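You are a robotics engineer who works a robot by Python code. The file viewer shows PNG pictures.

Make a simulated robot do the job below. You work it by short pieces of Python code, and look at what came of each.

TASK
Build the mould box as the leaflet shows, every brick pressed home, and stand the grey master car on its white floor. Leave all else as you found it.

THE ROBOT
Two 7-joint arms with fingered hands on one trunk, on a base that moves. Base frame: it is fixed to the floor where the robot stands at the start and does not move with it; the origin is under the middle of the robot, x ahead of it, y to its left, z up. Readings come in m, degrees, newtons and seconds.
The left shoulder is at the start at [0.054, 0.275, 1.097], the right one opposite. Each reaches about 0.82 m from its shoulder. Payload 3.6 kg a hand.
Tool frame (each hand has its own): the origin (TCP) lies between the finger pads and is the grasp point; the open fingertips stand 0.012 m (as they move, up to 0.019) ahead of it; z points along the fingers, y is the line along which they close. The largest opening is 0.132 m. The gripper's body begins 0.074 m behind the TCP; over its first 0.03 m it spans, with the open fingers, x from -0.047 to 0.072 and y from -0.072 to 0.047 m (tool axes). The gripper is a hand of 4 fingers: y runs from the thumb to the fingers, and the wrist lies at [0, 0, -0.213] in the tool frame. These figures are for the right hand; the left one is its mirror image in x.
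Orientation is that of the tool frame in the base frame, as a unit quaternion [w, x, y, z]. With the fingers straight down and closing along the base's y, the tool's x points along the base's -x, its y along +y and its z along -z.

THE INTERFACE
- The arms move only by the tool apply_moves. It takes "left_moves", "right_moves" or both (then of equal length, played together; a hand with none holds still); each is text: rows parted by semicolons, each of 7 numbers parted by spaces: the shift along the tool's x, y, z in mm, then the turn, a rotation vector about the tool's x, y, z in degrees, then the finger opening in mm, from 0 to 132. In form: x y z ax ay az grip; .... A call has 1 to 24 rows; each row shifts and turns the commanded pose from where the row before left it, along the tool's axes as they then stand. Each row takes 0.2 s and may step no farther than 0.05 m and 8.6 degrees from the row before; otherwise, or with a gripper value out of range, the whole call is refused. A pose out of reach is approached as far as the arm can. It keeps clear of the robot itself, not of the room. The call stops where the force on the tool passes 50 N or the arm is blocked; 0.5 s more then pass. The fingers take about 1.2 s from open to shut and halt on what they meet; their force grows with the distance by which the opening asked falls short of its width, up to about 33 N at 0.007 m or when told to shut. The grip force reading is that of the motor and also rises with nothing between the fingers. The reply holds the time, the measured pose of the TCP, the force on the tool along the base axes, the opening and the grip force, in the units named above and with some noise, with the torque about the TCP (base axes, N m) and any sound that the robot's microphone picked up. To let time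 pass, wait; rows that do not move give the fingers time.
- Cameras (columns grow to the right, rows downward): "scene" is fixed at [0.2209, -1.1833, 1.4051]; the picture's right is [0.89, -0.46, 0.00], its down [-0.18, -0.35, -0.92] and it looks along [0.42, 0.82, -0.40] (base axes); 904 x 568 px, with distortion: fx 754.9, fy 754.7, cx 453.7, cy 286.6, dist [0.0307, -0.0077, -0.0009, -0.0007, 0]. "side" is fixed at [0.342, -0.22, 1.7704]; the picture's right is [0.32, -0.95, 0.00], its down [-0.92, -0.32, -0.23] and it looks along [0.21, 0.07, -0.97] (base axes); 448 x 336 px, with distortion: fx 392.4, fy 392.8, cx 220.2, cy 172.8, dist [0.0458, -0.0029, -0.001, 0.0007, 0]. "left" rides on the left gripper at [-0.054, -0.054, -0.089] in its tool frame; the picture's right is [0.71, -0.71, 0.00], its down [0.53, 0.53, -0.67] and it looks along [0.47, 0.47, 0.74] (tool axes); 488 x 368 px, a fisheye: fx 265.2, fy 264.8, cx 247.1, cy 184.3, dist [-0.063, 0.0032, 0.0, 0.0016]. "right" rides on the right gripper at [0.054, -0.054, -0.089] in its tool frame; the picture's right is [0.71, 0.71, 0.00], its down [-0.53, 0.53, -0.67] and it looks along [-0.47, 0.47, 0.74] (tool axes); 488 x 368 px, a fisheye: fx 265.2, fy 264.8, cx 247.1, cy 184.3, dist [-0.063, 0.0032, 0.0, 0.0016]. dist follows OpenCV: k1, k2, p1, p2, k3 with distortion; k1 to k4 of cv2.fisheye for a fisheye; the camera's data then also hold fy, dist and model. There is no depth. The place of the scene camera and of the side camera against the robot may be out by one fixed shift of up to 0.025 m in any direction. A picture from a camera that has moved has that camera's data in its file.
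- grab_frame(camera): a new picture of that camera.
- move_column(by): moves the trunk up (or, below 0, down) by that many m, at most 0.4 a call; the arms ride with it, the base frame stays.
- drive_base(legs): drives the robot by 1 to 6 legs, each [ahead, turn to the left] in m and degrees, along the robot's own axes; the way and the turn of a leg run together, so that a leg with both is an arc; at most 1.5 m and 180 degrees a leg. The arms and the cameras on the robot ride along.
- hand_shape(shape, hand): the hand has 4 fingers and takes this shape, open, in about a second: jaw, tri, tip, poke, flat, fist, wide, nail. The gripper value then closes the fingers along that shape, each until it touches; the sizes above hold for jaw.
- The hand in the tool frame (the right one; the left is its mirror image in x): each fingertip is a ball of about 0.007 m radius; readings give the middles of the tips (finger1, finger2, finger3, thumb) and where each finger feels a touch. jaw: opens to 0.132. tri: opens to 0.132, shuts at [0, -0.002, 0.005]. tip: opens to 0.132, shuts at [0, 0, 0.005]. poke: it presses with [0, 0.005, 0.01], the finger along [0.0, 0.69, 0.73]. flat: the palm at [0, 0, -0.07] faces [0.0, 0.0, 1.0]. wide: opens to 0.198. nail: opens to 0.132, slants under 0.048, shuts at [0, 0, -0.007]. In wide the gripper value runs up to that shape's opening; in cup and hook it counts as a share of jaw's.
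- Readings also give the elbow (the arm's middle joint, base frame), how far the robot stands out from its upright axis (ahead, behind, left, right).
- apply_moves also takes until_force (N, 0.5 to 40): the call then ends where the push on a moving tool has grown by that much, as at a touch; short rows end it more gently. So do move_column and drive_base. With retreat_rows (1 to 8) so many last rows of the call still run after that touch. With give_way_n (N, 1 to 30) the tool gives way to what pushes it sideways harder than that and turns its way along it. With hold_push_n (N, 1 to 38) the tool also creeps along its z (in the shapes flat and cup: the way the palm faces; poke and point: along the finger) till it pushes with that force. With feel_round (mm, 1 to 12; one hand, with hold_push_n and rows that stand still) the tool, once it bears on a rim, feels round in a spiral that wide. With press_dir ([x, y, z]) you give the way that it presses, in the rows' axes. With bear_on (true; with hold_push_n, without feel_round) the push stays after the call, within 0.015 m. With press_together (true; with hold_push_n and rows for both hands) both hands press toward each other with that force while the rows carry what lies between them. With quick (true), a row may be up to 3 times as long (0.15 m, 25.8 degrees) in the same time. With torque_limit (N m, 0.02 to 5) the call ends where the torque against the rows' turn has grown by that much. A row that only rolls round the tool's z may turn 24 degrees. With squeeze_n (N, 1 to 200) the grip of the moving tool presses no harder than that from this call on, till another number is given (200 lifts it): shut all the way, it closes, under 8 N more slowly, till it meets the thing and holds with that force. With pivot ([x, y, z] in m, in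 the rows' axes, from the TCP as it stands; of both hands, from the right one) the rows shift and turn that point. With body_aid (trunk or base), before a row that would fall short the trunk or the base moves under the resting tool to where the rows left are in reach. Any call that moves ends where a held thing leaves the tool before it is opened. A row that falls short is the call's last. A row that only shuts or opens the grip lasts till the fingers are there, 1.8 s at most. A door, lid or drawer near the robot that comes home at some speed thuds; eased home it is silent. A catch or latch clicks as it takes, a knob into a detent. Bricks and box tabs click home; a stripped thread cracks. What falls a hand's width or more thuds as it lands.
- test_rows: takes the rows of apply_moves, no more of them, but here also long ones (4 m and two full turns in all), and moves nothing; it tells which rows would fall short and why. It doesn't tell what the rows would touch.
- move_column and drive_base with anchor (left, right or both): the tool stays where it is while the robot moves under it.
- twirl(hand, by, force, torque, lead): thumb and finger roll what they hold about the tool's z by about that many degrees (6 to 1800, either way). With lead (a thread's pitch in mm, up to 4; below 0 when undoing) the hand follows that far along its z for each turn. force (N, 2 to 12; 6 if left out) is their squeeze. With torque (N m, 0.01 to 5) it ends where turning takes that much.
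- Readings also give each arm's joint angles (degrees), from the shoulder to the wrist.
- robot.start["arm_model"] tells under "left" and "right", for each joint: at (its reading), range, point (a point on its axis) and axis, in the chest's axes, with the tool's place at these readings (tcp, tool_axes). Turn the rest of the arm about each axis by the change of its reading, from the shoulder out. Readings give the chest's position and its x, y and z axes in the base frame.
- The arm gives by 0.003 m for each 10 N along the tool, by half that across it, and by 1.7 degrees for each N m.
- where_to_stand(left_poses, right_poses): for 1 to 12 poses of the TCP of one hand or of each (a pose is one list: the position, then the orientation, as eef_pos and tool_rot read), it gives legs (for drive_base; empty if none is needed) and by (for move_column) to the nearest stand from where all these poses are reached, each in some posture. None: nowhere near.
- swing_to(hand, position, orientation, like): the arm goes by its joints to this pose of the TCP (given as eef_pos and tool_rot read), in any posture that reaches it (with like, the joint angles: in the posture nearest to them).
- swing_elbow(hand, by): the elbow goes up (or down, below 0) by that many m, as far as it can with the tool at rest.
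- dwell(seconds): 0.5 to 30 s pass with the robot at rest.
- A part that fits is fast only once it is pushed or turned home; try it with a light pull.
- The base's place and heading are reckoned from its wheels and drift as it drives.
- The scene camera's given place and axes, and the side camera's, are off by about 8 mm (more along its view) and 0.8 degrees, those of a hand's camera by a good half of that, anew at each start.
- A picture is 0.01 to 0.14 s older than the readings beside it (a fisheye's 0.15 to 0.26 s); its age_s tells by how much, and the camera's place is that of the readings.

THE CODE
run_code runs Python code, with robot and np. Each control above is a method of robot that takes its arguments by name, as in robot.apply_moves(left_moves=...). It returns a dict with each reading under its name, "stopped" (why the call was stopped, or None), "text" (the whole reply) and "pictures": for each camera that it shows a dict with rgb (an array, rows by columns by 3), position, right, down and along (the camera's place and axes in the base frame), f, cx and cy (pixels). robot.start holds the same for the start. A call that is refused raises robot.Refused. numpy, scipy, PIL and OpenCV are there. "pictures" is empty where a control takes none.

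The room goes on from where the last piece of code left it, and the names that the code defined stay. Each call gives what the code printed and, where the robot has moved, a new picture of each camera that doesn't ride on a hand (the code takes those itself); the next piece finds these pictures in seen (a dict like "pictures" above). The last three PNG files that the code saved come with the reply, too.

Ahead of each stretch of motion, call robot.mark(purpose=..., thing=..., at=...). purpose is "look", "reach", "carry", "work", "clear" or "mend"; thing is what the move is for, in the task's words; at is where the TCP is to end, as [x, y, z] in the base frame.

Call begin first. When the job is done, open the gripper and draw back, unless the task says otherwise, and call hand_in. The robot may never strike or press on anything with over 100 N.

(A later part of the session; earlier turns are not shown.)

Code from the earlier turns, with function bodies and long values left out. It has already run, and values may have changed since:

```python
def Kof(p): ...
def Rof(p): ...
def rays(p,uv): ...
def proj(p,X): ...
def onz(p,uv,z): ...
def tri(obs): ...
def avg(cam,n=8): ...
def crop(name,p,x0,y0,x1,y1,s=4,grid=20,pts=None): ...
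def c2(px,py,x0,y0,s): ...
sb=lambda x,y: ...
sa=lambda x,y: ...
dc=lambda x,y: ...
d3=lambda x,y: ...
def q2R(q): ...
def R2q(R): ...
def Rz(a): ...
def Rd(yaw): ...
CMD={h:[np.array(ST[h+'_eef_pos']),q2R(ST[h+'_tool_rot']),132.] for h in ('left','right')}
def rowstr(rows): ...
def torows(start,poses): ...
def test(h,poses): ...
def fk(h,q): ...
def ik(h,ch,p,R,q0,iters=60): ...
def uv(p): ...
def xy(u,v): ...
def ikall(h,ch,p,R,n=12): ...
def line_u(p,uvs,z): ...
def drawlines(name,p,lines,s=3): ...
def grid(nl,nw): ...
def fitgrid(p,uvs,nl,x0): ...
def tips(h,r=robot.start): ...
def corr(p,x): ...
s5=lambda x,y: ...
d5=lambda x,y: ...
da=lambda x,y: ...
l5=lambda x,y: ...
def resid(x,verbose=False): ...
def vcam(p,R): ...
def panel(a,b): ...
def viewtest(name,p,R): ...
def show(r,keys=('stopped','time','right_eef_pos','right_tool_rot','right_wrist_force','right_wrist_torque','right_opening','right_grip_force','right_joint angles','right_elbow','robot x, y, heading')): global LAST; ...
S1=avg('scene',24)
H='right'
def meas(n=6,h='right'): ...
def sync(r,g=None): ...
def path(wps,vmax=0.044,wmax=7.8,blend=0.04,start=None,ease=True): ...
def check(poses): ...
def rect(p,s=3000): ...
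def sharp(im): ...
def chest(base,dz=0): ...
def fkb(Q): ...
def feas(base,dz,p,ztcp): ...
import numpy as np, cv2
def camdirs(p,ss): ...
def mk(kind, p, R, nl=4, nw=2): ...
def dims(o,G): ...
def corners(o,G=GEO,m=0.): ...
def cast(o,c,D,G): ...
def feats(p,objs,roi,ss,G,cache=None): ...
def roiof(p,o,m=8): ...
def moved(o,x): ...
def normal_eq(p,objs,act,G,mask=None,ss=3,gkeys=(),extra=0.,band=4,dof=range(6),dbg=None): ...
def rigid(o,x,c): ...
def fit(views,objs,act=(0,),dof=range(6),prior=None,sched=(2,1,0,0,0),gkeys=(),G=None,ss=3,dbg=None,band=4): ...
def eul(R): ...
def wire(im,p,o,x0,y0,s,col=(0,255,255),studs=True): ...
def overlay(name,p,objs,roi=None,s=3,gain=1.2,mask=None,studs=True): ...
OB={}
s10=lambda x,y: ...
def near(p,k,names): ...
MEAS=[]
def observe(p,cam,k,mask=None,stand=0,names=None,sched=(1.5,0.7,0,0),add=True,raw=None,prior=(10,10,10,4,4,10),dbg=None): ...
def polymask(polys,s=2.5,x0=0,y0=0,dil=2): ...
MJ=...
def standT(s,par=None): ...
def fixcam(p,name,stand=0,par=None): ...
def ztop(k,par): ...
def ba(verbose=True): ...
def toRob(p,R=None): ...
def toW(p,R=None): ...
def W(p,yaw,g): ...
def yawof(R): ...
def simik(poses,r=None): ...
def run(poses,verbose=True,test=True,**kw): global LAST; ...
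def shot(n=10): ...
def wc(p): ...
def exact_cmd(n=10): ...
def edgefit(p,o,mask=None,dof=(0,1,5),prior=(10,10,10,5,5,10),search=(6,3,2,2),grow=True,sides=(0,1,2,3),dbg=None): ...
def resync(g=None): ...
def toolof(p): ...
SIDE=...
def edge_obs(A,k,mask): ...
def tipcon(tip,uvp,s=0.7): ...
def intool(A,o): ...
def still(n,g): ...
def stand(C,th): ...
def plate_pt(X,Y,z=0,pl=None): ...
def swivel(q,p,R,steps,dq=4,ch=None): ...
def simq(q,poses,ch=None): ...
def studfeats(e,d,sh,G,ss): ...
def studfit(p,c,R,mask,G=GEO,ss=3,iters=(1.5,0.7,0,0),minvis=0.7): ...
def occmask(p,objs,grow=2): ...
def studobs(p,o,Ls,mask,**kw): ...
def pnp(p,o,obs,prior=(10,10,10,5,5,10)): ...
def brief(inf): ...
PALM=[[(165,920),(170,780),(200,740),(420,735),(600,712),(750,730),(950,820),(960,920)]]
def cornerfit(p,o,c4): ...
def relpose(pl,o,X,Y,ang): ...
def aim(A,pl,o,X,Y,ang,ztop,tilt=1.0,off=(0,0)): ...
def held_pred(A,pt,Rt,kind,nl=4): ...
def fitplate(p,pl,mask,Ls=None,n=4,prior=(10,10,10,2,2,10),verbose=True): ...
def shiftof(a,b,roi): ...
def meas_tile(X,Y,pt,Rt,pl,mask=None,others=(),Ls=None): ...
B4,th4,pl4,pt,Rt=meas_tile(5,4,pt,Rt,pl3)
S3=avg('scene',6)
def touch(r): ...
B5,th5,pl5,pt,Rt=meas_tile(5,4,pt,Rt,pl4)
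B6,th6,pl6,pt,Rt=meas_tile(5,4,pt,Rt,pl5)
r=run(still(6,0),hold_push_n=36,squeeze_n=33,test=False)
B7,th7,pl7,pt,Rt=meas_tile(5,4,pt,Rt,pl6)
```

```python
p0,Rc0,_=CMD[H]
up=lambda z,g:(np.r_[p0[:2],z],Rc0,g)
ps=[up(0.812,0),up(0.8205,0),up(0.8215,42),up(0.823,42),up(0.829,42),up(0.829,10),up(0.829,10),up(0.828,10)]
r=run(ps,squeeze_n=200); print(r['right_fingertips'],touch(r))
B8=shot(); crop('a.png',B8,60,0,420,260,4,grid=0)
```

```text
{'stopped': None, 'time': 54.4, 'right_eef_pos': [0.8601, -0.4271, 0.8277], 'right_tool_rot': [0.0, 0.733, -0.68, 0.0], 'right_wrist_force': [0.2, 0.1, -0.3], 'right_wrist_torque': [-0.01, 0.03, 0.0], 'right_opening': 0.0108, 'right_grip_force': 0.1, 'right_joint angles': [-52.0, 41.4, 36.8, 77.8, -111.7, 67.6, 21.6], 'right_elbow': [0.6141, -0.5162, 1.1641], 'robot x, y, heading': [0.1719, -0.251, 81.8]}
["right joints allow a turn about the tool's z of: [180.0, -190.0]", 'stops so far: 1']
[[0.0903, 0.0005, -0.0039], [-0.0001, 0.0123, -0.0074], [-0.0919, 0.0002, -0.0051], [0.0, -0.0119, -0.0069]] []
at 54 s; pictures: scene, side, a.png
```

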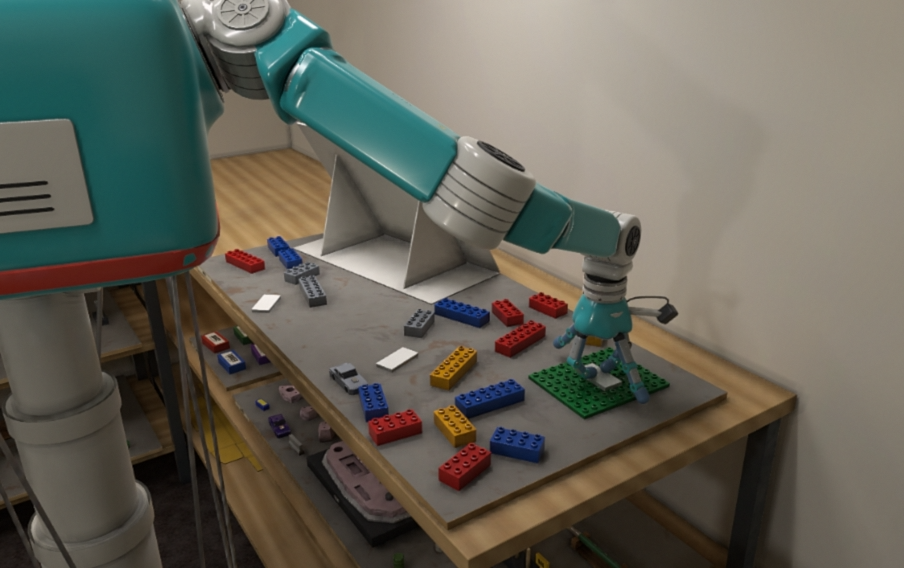

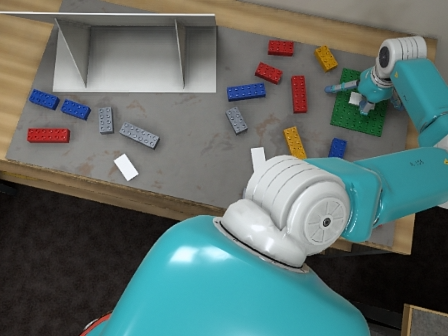

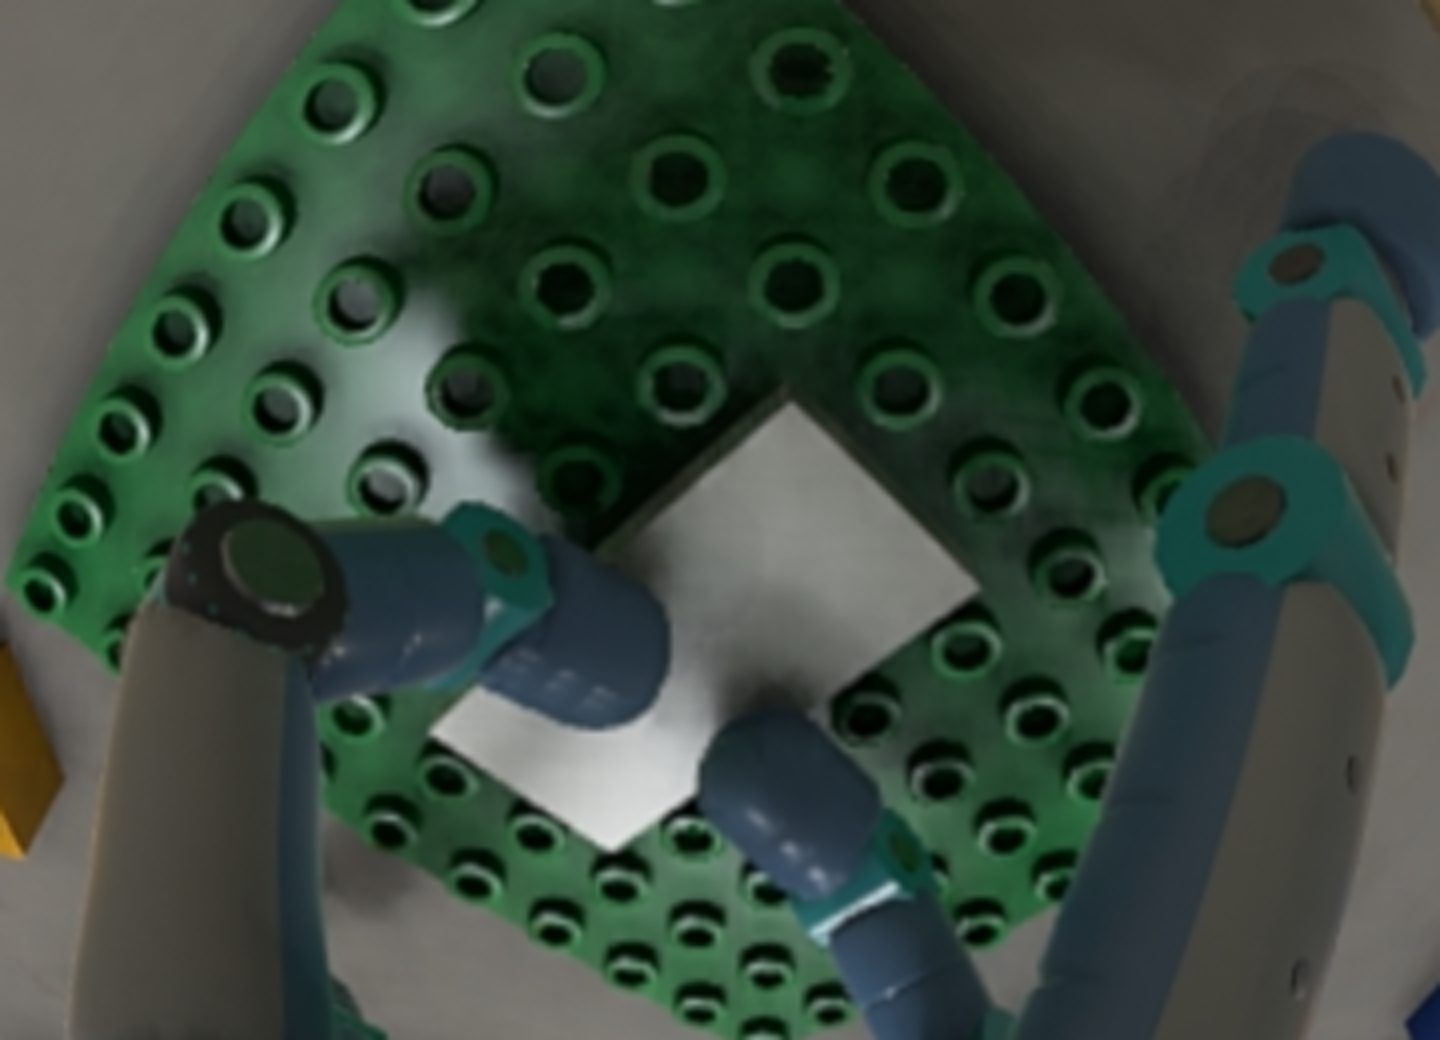

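```python
s4=lambda pl_:[[(x/4+60)*2.5,(y/4)*2.5] for x,y in pl_]
MP=polymask(PALM+[s4([(70,1040),(130,600),(170,520),(230,495),(300,515),(430,510),(460,495),(550,530),(650,590),(675,650),(650,725),(580,735),(470,690),(320,700),(325,990),(390,1040),(390,1200),(70,1200)]),s4([(695,760),(740,705),(800,705),(930,820),(1000,1010),(1000,1200),(880,1040),(800,930),(705,820)]),SIDE[0],s4([(1150,520),(1230,400),(1230,260),(1300,130),(1440,120),(1440,1040),(1010,1040),(1160,610)])])
def seat_tile(A,X,Y,pl,mask,z=0.0066):
    p=wc(A); g=lambda pl:mk('tile',plate_pt(X,Y,z,pl),pl['R']*Rz(90))
    pl,inf=fitplate(p,pl,mask|occmask(p,[g(pl)]))
    th,inf=edgefit(p,g(pl),mask,dof=range(6),search=(3,1.5,1.5),grow=False); print(brief(inf),'rel',relpose(pl,th,X,Y,90)); return pl,th
pl8,th8=seat_tile(B8,5,4,pl7,MP)
p0,Rc0,_=CMD[H]
r=run([(np.r_[p0[:2],0.8245],Rc0,10),(np.r_[p0[:2],0.8225],Rc0,10)]+[(np.r_[p0[:2],0.8225],Rc0,10)]*6,hold_push_n=30,test=False); print(r.get('right_mean force'),r['right_fingertips'],touch(r)); resync(); print(CMD[H][0])
B9=shot(); pl9,th9=seat_tile(B9,5,4,pl8,MP); overlay('a.png',wc(B9),[th9],(60,0,420,260),4,mask=MP)
```

```text
plate [ 0.8515 -0.4337  0.8171] [-0.2867 -0.183   3.0817] {'tot': array([-0.02,  0.02,  0.02, -0.03,  0.01, -0.01]), 'n': 36, 'med': np.float64(0.21), 'sd': array([0.02, 0.02, 0.04, 0.05, 0.04, 0.02])}
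{'tot': array([ 0.16, -0.12,  0.05, -0.16,  0.42,  0.08,  0.  ]), 'n': [29, 38, 29, 28], 'rms': np.float64(0.07), 'sd': array([0.13, 0.11, 0.25, 0.23, 0.32, 0.13])} rel (array([ 0.155 , -0.1293,  6.6474]), array([-0.1341,  0.4301,  0.0783]))
{'stopped': None, 'time': 56.5, 'right_eef_pos': [0.8638, -0.4261, 0.8171], 'right_tool_rot': [-0.002, 0.734, -0.679, 0.005], 'right_wrist_force': [-0.3, -1.6, 30.1], 'right_wrist_torque': [0.0, 0.03, -0.03], 'right_opening': 0.0122, 'right_grip_force': 10.5, 'right_joint angles': [-49.9, 41.6, 35.4, 74.7, -112.3, 66.1, 20.3], 'right_elbow': [0.6186, -0.5076, 1.154], 'robot x, y, heading': [0.1719, -0.251, 81.8]}
["right joints allow a turn about the tool's z of: [180.0, -190.0]", 'heard: click', 'stops so far: 1']
[1.01, -0.87, 25.21] [[0.0819, 0.0, -0.0003], [-0.0001, 0.0042, -0.014], [-0.0838, 0.0001, -0.0002], [-0.0002, -0.0062, -0.0131]] ['right_touch: [[0.082, 0.0002, 0.0048], [0.0, 0.0065, -0.0095], [-0.0841, -0.0006, 0.0053], [-0.0003, -0.0046, -0.0089]]']
[ 0.861  -0.426   0.8033]
plate [ 0.8522 -0.4323  0.8169] [-0.1627 -0.2555  3.1657] {'tot': array([ 0.01, -0.  ,  0.03, -0.02, -0.02,  0.  ]), 'n': 34, 'med': np.float64(0.21), 'sd': array([0.02, 0.03, 0.04, 0.05, 0.04, 0.02])}
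{'tot': array([ 0.11, -0.14, -0.53, -0.02,  0.25,  0.08,  0.  ]), 'n': [29, 34, 29, 35], 'rms': np.float64(0.08), 'sd': array([0.13, 0.1 , 0.23, 0.21, 0.28, 0.13])} rel (array([ 0.1027, -0.1422,  6.0651]), array([-0.0067,  0.2509,  0.081 ]))
at 56 s; pictures: scene, side, a.png
```

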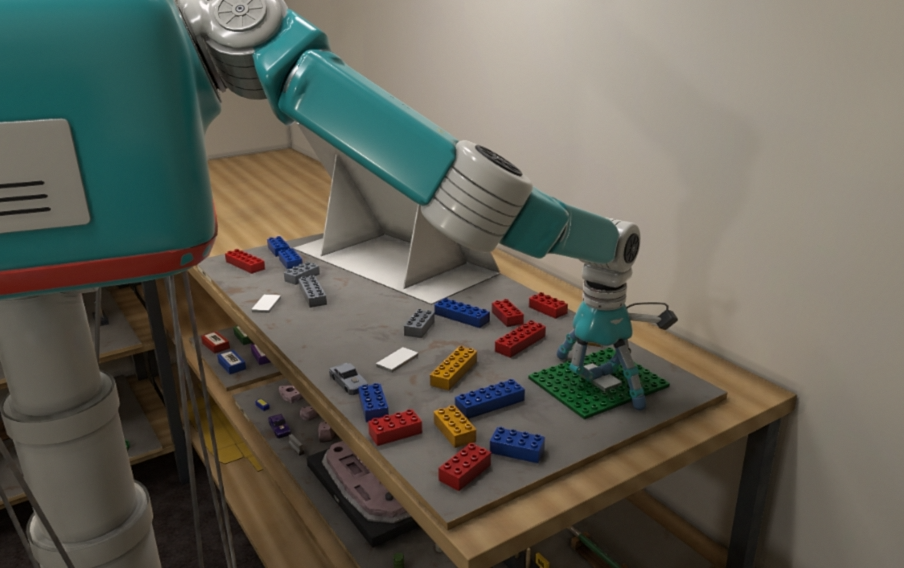

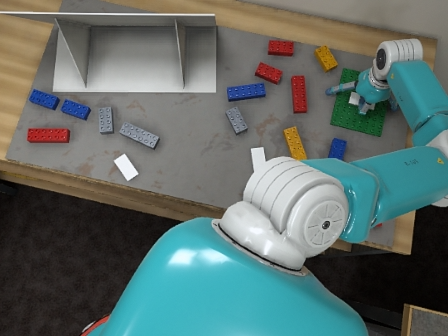

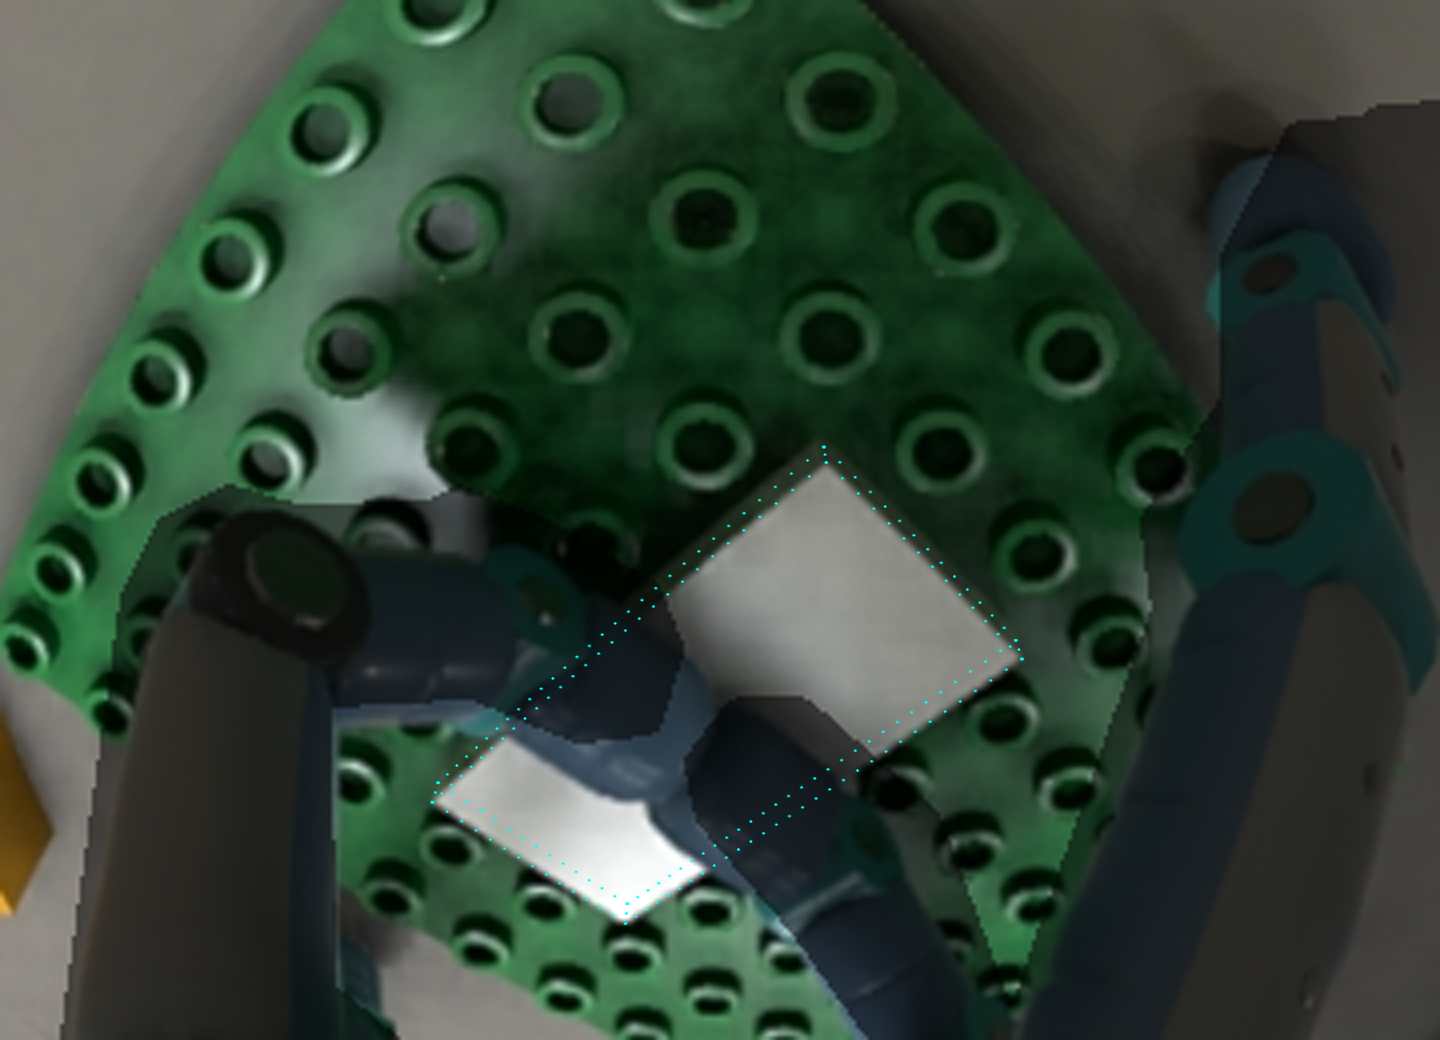

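```python
OB['plate']['p']=np.array([0.8521,-0.4331,0.8168]); OB['plate']['R']=Rz(3.12); py=3.12
MEAS[:]=[m for m in MEAS]   # the plate has slid: old views keep their own name
for m in MEAS:
    if m['k']=='plate': m['k']='plate0'
OB['plate0']=mk('plate',[0.8516,-0.4323,0.8154],Rz(3.84),10,8); GONE={'plate0','t3'}
BUILT=[('tile',5,4,90,4,0.0061)]
def built(pl): return [mk(k,plate_pt(X,Y,z,pl),pl['R']*Rz(a),nl) for k,X,Y,a,nl,z in BUILT]
def loose(ex=()): return [o for k,o in OB.items() if k not in GONE and k!='plate' and k not in ex]
p0,Rc0,_=CMD[H]; tp=OB['t1']['p']; ty=eul(OB['t1']['R'])[2]%180; print(tp,ty)
wp=[(np.r_[p0[:2],0.875],Rc0,60),W([0.76,-0.31,0.885],65,76),W([tp[0],tp[1],0.875],ty,76),W([tp[0],tp[1],0.85],ty,76)]
ps=path(wp); print(len(ps),check(ps))
for q,e,pts in simik(ps)[::2]: print(np.round(q),round(e,4),pts[3])
```

```text
[ 0.6176 -0.2312  0.8162] 25.907065980345948
13 every row is in reach
[ -50.   41.   35.   74. -112.   66.   20.] 0.0001 [ 0.6143 -0.5083  1.1542]
[ -57.   42.   40.   88. -111.   72.   31.] 0.0 [ 0.6063 -0.5313  1.1857]
[ -56.   39.   38.  104. -118.   77.   61.] 0.0001 [ 0.5938 -0.5329  1.1734]
[ -52.   35.   35.  117. -125.   83.   87.] 0.0001 [ 0.5817 -0.5245  1.1468]
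[ -49.   29.   30.  127. -134.   89.  109.] 0.0001 [ 0.5544 -0.5165  1.1161]
[ -45.   21.   23.  134. -144.   96.  128.] 0.0001 [ 0.5213 -0.4991  1.0819]
[ -44.   18.   19.  132. -150.   94.  132.] 0.0 [ 0.5046 -0.4901  1.0686]
at 56 s; pictures: scene, side
```

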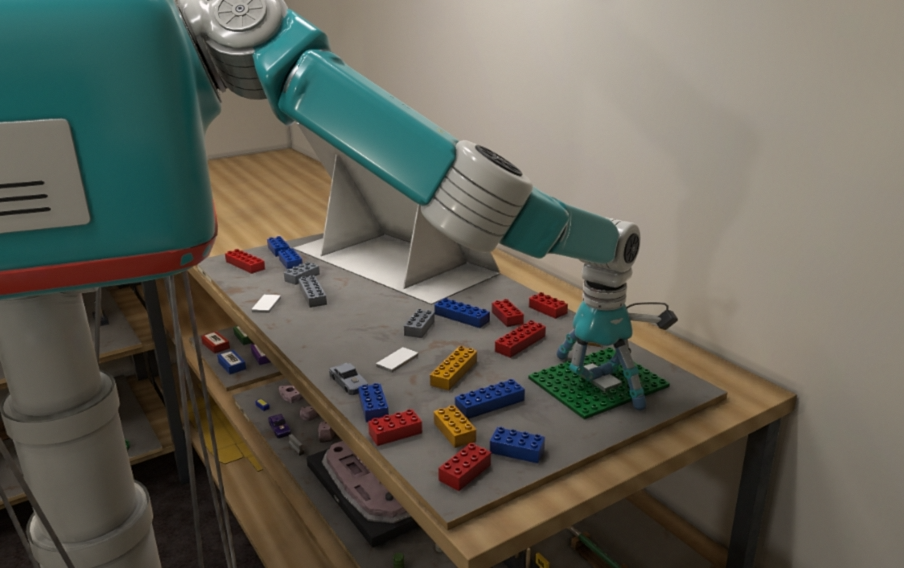

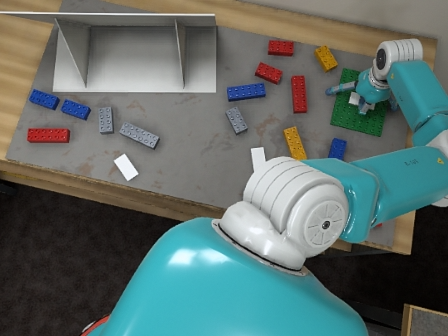

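```python
wp=[(np.r_[p0[:2],0.845],Rc0,10),(np.r_[p0[:2],0.885],Rc0,10),W([0.76,-0.31,0.89],65,100),W([tp[0],tp[1],0.872],ty,132)]
ps=path(wp,blend=0.03); print([(round(p[2],3),round(g)) for p,R,g in ps])
robot.mark(purpose='reach',thing='white floor tile',at=[float(v) for v in wp[-1][0]])
r=run(ps)
r=robot.hand_shape(shape='tri',hand='right'); show(r); print(r['right_fingertips']); resync(132)
C1=shot(); p=wc(C1)
o,inf=edgefit(p,OB['t1'],MJ,dof=(0,1,5),search=(8,4,2,2)); print(o['p'],eul(o['R']),brief(inf))
overlay('a.png',p,loose()+[o,OB['plate']],None,2.5,studs=False)
```

```text
[(np.float64(0.82), 10), (np.float64(0.861), 10), (np.float64(0.885), 22), (np.float64(0.887), 46), (np.float64(0.888), 70), (np.float64(0.889), 93), (np.float64(0.887), 105), (np.float64(0.884), 111), (np.float64(0.88), 117), (np.float64(0.877), 124), (np.float64(0.873), 130), (np.float64(0.872), 132)]
{'stopped': None, 'time': 59.4, 'right_eef_pos': [0.6252, -0.2259, 0.8725], 'right_tool_rot': [0.0, -0.23, 0.973, 0.001], 'right_wrist_force': [0.7, -0.1, 0.0], 'right_wrist_torque': [0.03, 0.03, 0.01], 'right_opening': 0.1204, 'right_grip_force': 0.0, 'right_joint angles': [-44.2, 19.1, 20.9, 136.1, -147.2, 97.4, 134.0], 'right_elbow': [0.5118, -0.4939, 1.0732], 'robot x, y, heading': [0.1719, -0.251, 81.8]}
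["right joints allow a turn about the tool's z of: [60.0, -360.0]", 'stops so far: 1']
{'stopped': None, 'time': 60.4, 'right_eef_pos': [0.6252, -0.2263, 0.8724], 'right_tool_rot': [-0.001, -0.23, 0.973, 0.001], 'right_wrist_force': [-0.2, -0.2, 0.9], 'right_wrist_torque': [0.01, -0.03, 0.03], 'right_opening': 0.1319, 'right_grip_force': 0.0, 'right_joint angles': [-44.2, 19.1, 21.0, 136.0, -147.1, 97.4, 133.8], 'right_elbow': [0.5118, -0.4939, 1.0732], 'robot x, y, heading': [0.1719, -0.251, 81.8]}
['stops so far: 1']
[[0.074, -0.0004, 0.0051], [-0.0001, 0.073, 0.0058], [-0.0739, 0.0003, 0.0046], [-0.0002, -0.0731, 0.005]]
[ 0.6187 -0.2342  0.8162] [   0.        0.     -154.5344] {'tot': array([ 1.11, -3.01,  0.  ,  0.  ,  0.  , -0.44,  0.  ]), 'n': [29, 61, 29, 61], 'rms': np.float64(0.06), 'sd': array([0.05, 0.04, 0.1 , 0.04])}
at 60 s; pictures: scene, side, a.png
```

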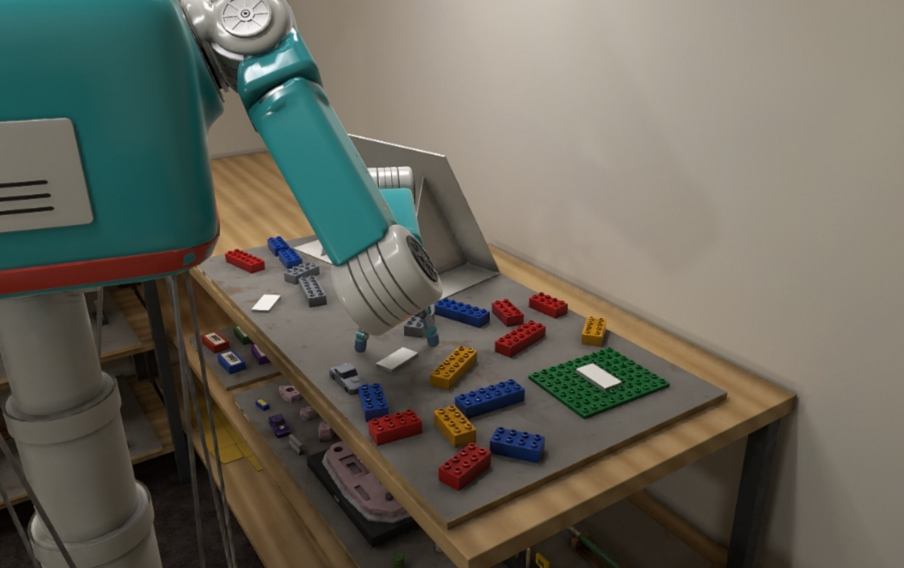

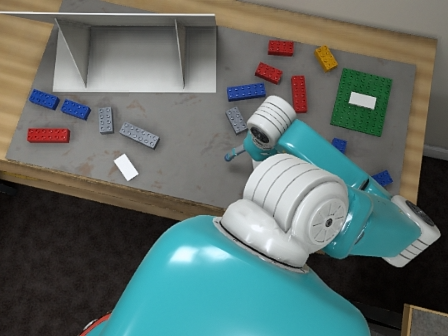

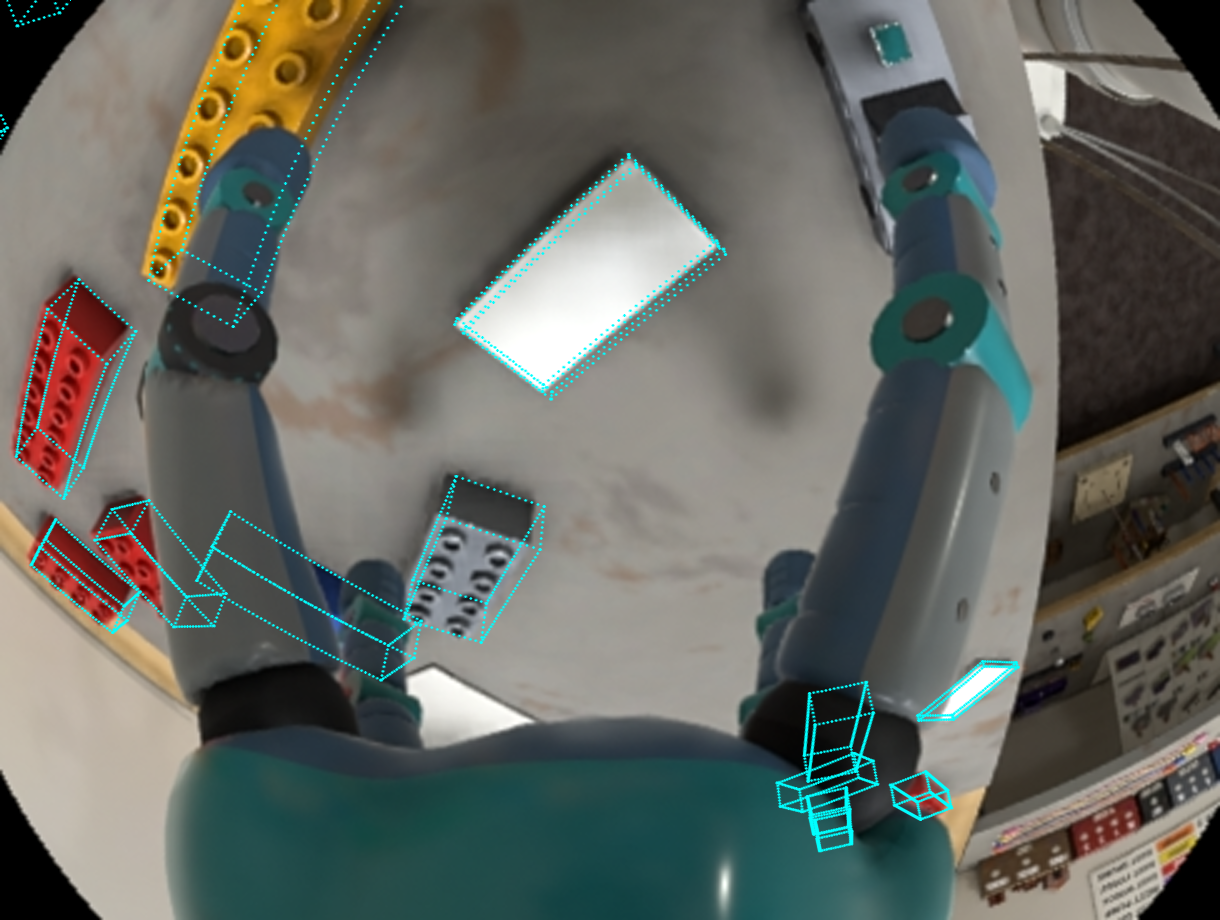

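```python
o,inf=edgefit(p,o,MJ,dof=(0,1,2,5),search=(2,2),grow=False); pt,Rt=intool(C1,o); print(pt,eul(Rt),o['p'])
def grasp_pose(A,o,along=0.,z=None):
    """tool pose (robot frame) straight down over o's middle, x along its length"""
    pt,Rt=intool(A,o); p0,Rc0,_=A['cmd']; ax=Rc0.apply(Rt.apply([1,0,0])); y0=yawof(Rc0)
    yw=np.degrees(np.arctan2(ax[1],ax[0])); yw=y0+(yw-y0+90)%180-90; R=Rd(yw); q=p0+Rc0.apply(pt)+R.apply([along,0,0])
    if z is not None: q[2]=z
    return q,R
g,Rg=grasp_pose(C1,o); print(g,yawof(Rg))
zz=lambda q,z:np.r_[q[:2],z]
ps=path([(zz(g,0.85),Rg,80),(zz(g,0.8255),Rg,80)],vmax=0.011,blend=0.006); print([(round(p_[2],3),round(g_)) for p_,R,g_ in ps])
robot.mark(purpose='reach',thing='white floor tile',at=[float(v) for v in zz(g,0.823)])
r=run(ps); print(r['right_fingertips'],touch(r))
C2=shot(); crop('a.png',C2,0,0,488,368,2.5,grid=0)
```

```text
[ 0.0001 -0.0038  0.0553] [-179.9224   -0.0807    0.4622] [ 0.6187 -0.2342  0.8162]
[ 0.626  -0.23    0.8169] 26.154299931550483
[(np.float64(0.868), 123), (np.float64(0.859), 100), (np.float64(0.849), 82), (np.float64(0.839), 80), (np.float64(0.83), 80), (np.float64(0.826), 80)]
{'stopped': None, 'time': 62.1, 'right_eef_pos': [0.6254, -0.2315, 0.8252], 'right_tool_rot': [-0.001, -0.226, 0.974, 0.0], 'right_wrist_force': [0.8, -1.0, 0.1], 'right_wrist_torque': [-0.01, -0.01, -0.02], 'right_opening': 0.0789, 'right_grip_force': 0.0, 'right_joint angles': [-43.9, 16.8, 17.6, 127.9, -151.3, 89.6, 130.8], 'right_elbow': [0.4993, -0.4907, 1.0681], 'robot x, y, heading': [0.1719, -0.251, 81.8]}
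["right joints allow a turn about the tool's z of: [60.0, -360.0]", 'stops so far: 1']
[[0.0455, 0.0003, 0.0052], [0.0002, 0.0448, 0.0054], [-0.0459, -0.0004, 0.0041], [0.0002, -0.0475, 0.0053]] []
at 62 s; pictures: scene, side, a.png
```

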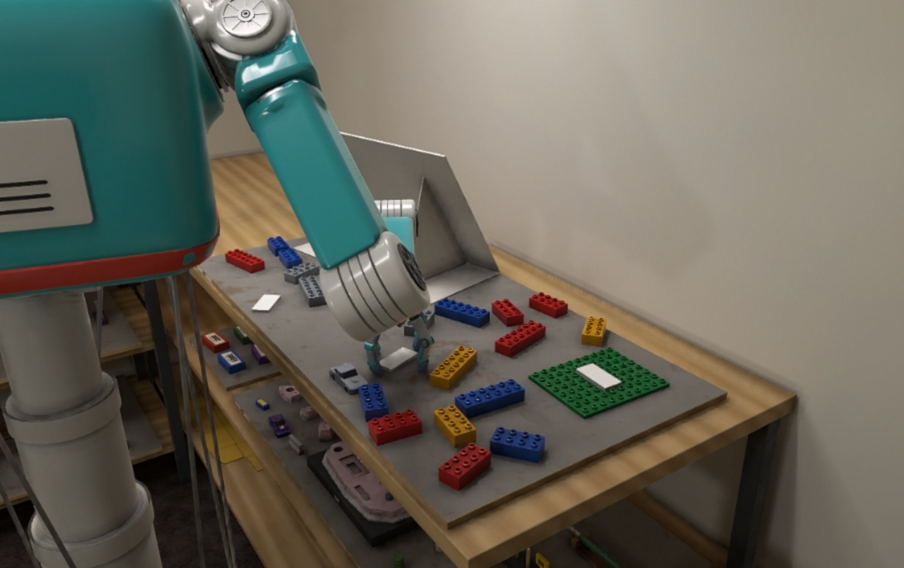

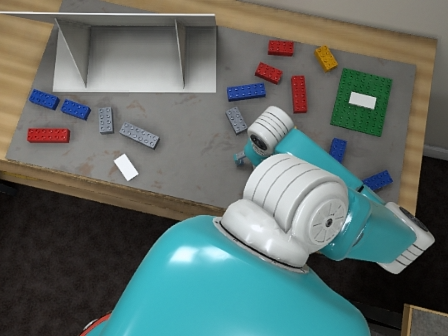

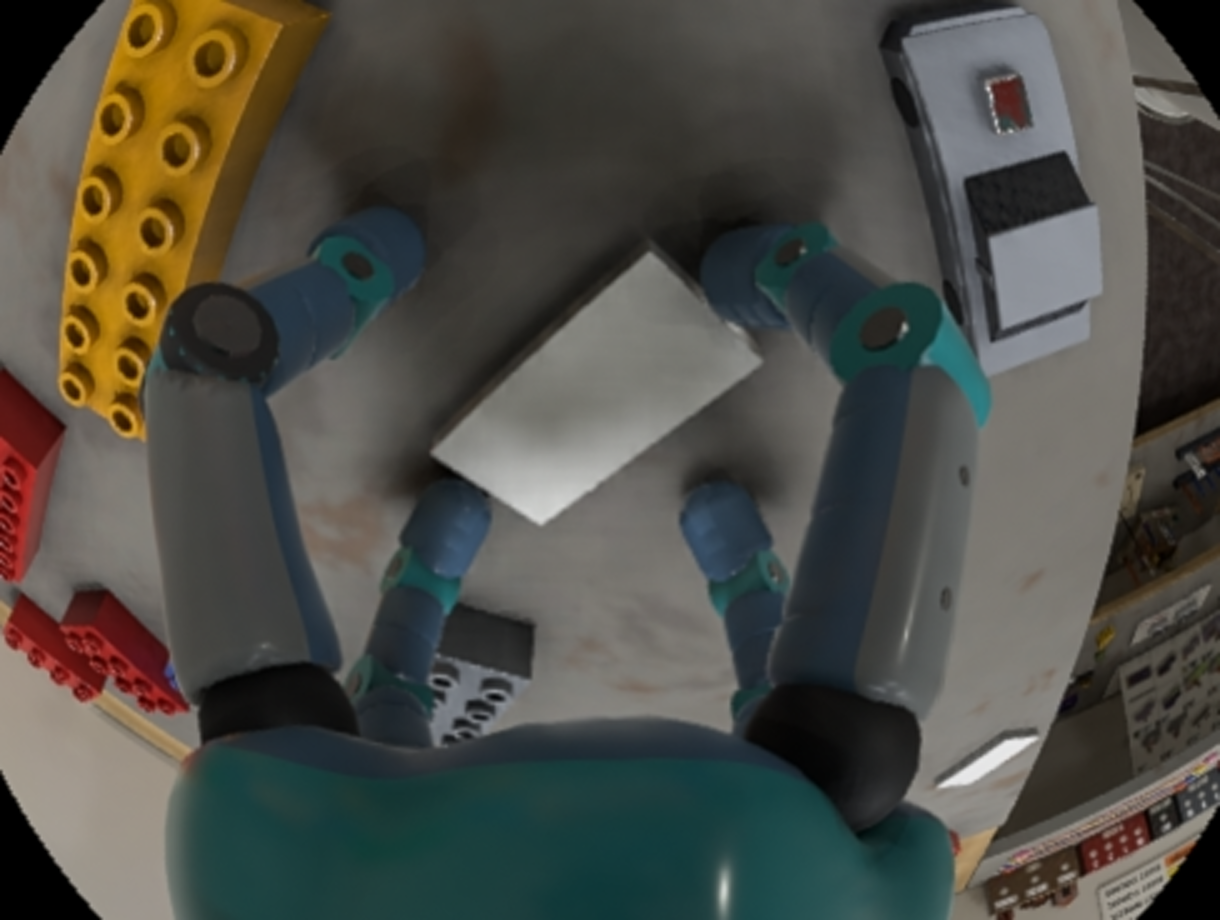

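```python
r=run([(zz(g,0.8235),Rg,80)]*4,hold_push_n=3,test=False); print(r.get('right_mean force'),touch(r)); resync(); print(CMD[H][0])
r=run(still(3,52),hold_push_n=3,squeeze_n=6,test=False); print(r['right_fingertips'],touch(r)); resync(); print(CMD[H][0])
p0,Rc0,_=CMD[H]
robot.mark(purpose='carry',thing='white floor tile',at=[float(v) for v in toRob(plate_pt(7,4,0.015))])
r=run([(p0+[0,0,z],Rc0,52) for z in (0.004,0.010,0.018,0.026)]); print(r['right_fingertips'],touch(r))
C3=shot(); crop('a.png',C3,0,0,488,368,2.5,grid=0)
```

```text
{'stopped': None, 'time': 63.4, 'right_eef_pos': [0.6251, -0.231, 0.8253], 'right_tool_rot': [0.0, -0.226, 0.974, 0.001], 'right_wrist_force': [-0.2, 0.8, 6.0], 'right_wrist_torque': [-0.05, 0.12, -0.02], 'right_opening': 0.0798, 'right_grip_force': 0.0, 'right_joint angles': [-43.9, 16.7, 17.5, 127.8, -151.4, 89.3, 130.7], 'right_elbow': [0.4993, -0.4907, 1.0681], 'robot x, y, heading': [0.1719, -0.251, 81.8]}
["right joints allow a turn about the tool's z of: [60.0, -360.0]", 'stops so far: 1']
[0.47, 0.42, 4.72] ['right_touch: [[0.0466, -0.0008, 0.0133], -, [-0.0479, -0.0006, 0.0133], -]']
[ 0.6259 -0.2308  0.824 ]
{'stopped': None, 'time': 65.1, 'right_eef_pos': [0.6259, -0.2313, 0.8252], 'right_tool_rot': [-0.001, -0.227, 0.974, 0.001], 'right_wrist_force': [0.2, 0.0, 4.1], 'right_wrist_torque': [0.0, 0.01, -0.03], 'right_opening': 0.0528, 'right_grip_force': 0.1, 'right_joint angles': [-43.9, 16.8, 17.6, 127.9, -151.3, 89.5, 130.7], 'right_elbow': [0.4993, -0.4907, 1.0681], 'robot x, y, heading': [0.1719, -0.251, 81.8]}
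["right joints allow a turn about the tool's z of: [60.0, -360.0]", 'stops so far: 1']
[[0.0364, -0.0002, 0.0064], [0.0002, 0.0321, 0.0055], [-0.0363, 0.0001, 0.0058], [0.0, -0.0336, 0.0049]] ['right_touch: [[0.033, 0.0005, 0.0087], -, [-0.0327, -0.0004, 0.0093], -]']
[ 0.626  -0.2304  0.8249]
{'stopped': None, 'time': 66.4, 'right_eef_pos': [0.6257, -0.2305, 0.8512], 'right_tool_rot': [0.0, -0.227, 0.974, 0.001], 'right_wrist_force': [0.0, 0.1, 0.1], 'right_wrist_torque': [0.01, -0.04, -0.01], 'right_opening': 0.0512, 'right_grip_force': 0.2, 'right_joint angles': [-44.6, 17.6, 19.6, 132.5, -149.2, 93.6, 132.0], 'right_elbow': [0.505, -0.4945, 1.0712], 'robot x, y, heading': [0.1719, -0.251, 81.8]}
["right joints allow a turn about the tool's z of: [60.0, -360.0]", 'stops so far: 1']
[[0.0316, 0.0002, 0.0053], [0.0002, 0.0321, 0.0055], [-0.032, 0.0001, 0.0047], [0.0, -0.0336, 0.0049]] ['right_touch: [[0.032, 0.0006, 0.0115], -, [-0.0311, -0.0022, 0.0119], -]']
at 66 s; pictures: scene, side, a.png
```

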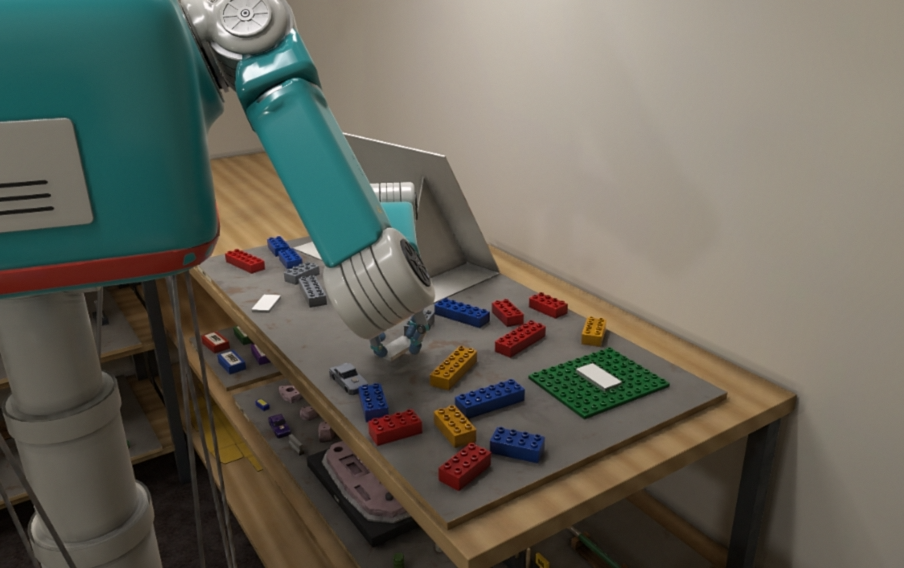

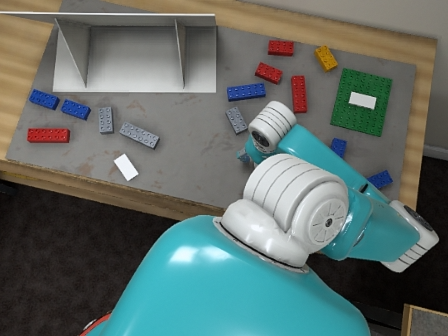

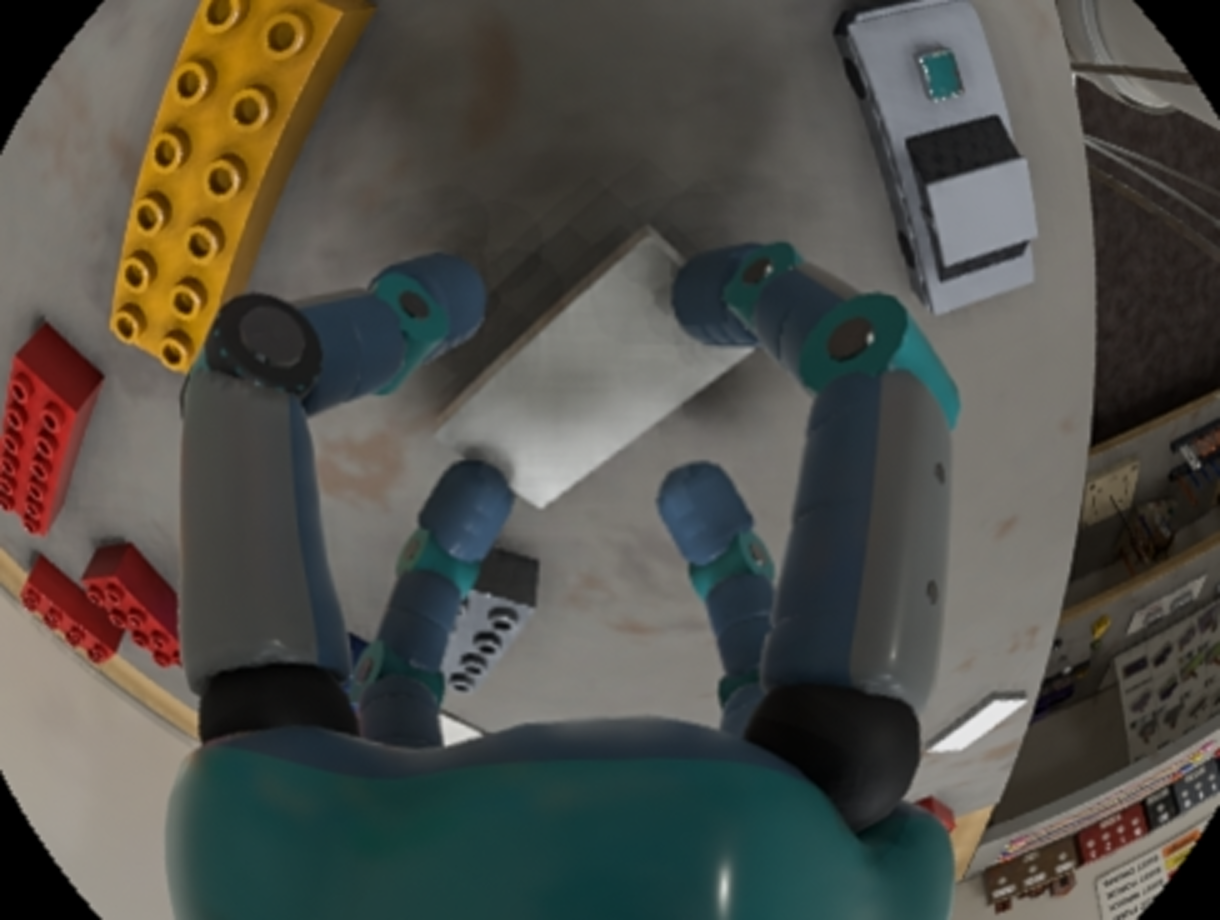

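```python
MQ=polymask(PALM+[[(180,400),(215,318),(258,288),(320,298),(368,285),(405,258),(450,248),(488,280),(485,315),(440,355),(390,400),(315,418),(352,665),(395,560),(420,500),(450,460),(495,460),(518,500),(480,580),(445,680),(445,745),(190,745),(178,600)],[(655,495),(680,460),(725,462),(775,555),(780,600),(815,400),(790,355),(700,345),(670,310),(675,268),(720,245),(790,238),(860,290),(900,295),(962,390),(950,560),(935,715),(920,790),(720,735),(715,660),(688,570)]])
p=wc(C3); c4=np.array([(650,236),(762,347),(541,507),(438,436)])/2.5-.5
t0=cornerfit(p,mk('tile',*toW(CMD[H][0]-[0,0,0.011],Rz(yawof(CMD[H][1])))),c4); th,inf=edgefit(p,t0,MQ,dof=range(6),search=(2,1.5),grow=False); pt,Rt=intool(C3,th); print(pt,eul(Rt),brief(inf))
r=run(still(3,46),test=False); print(r['right_fingertips'],touch(r))
C4=shot(); p=wc(C4); th,inf=edgefit(p,held_pred(C4,pt,Rt,'tile'),MQ,dof=range(6),search=(3,1.5),grow=False); pt,Rt=intool(C4,th); print(pt,eul(Rt),brief(inf))
overlay('a.png',p,[th],(60,0,420,260),4,mask=MQ)
```

```text
[-0.0013  0.0006  0.0138] [-179.6004   -0.6234  179.722 ] {'tot': array([ 1.05,  0.06,  0.24, -0.26,  0.5 ,  0.41,  0.  ]), 'n': [5, 59, 0, 59], 'rms': np.float64(0.07), 'sd': array([1.39, 2.28, 3.42, 3.49, 1.78, 0.29])}
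{'stopped': None, 'time': 67.7, 'right_eef_pos': [0.6255, -0.2306, 0.8509], 'right_tool_rot': [0.0, -0.227, 0.974, 0.001], 'right_wrist_force': [-0.8, -0.5, 1.2], 'right_wrist_torque': [0.0, 0.0, -0.02], 'right_opening': 0.0456, 'right_grip_force': 0.1, 'right_joint angles': [-44.6, 17.6, 19.6, 132.4, -149.2, 93.6, 132.0], 'right_elbow': [0.505, -0.4945, 1.0712], 'robot x, y, heading': [0.1719, -0.251, 81.8]}
["right joints allow a turn about the tool's z of: [60.0, -360.0]", 'stops so far: 1']
[[0.0317, -0.0005, 0.0063], [-0.0003, 0.0287, 0.0052], [-0.0323, 0.0003, 0.0062], [0.0003, -0.0301, 0.0052]] ['right_touch: [[0.0328, 0.0011, 0.0123], -, [-0.0321, -0.001, 0.0135], -]']
[-0.002   0.0006  0.0143] [-179.9863   -0.7182  179.6316] {'tot': array([ 0.6 ,  0.32, -0.54, -0.39, -0.08,  0.1 ,  0.  ]), 'n': [3, 59, 0, 53], 'rms': np.float64(0.06), 'sd': array([1.5 , 2.51, 3.81, 3.83, 1.93, 0.32])}
at 68 s; pictures: scene, side, a.png
```

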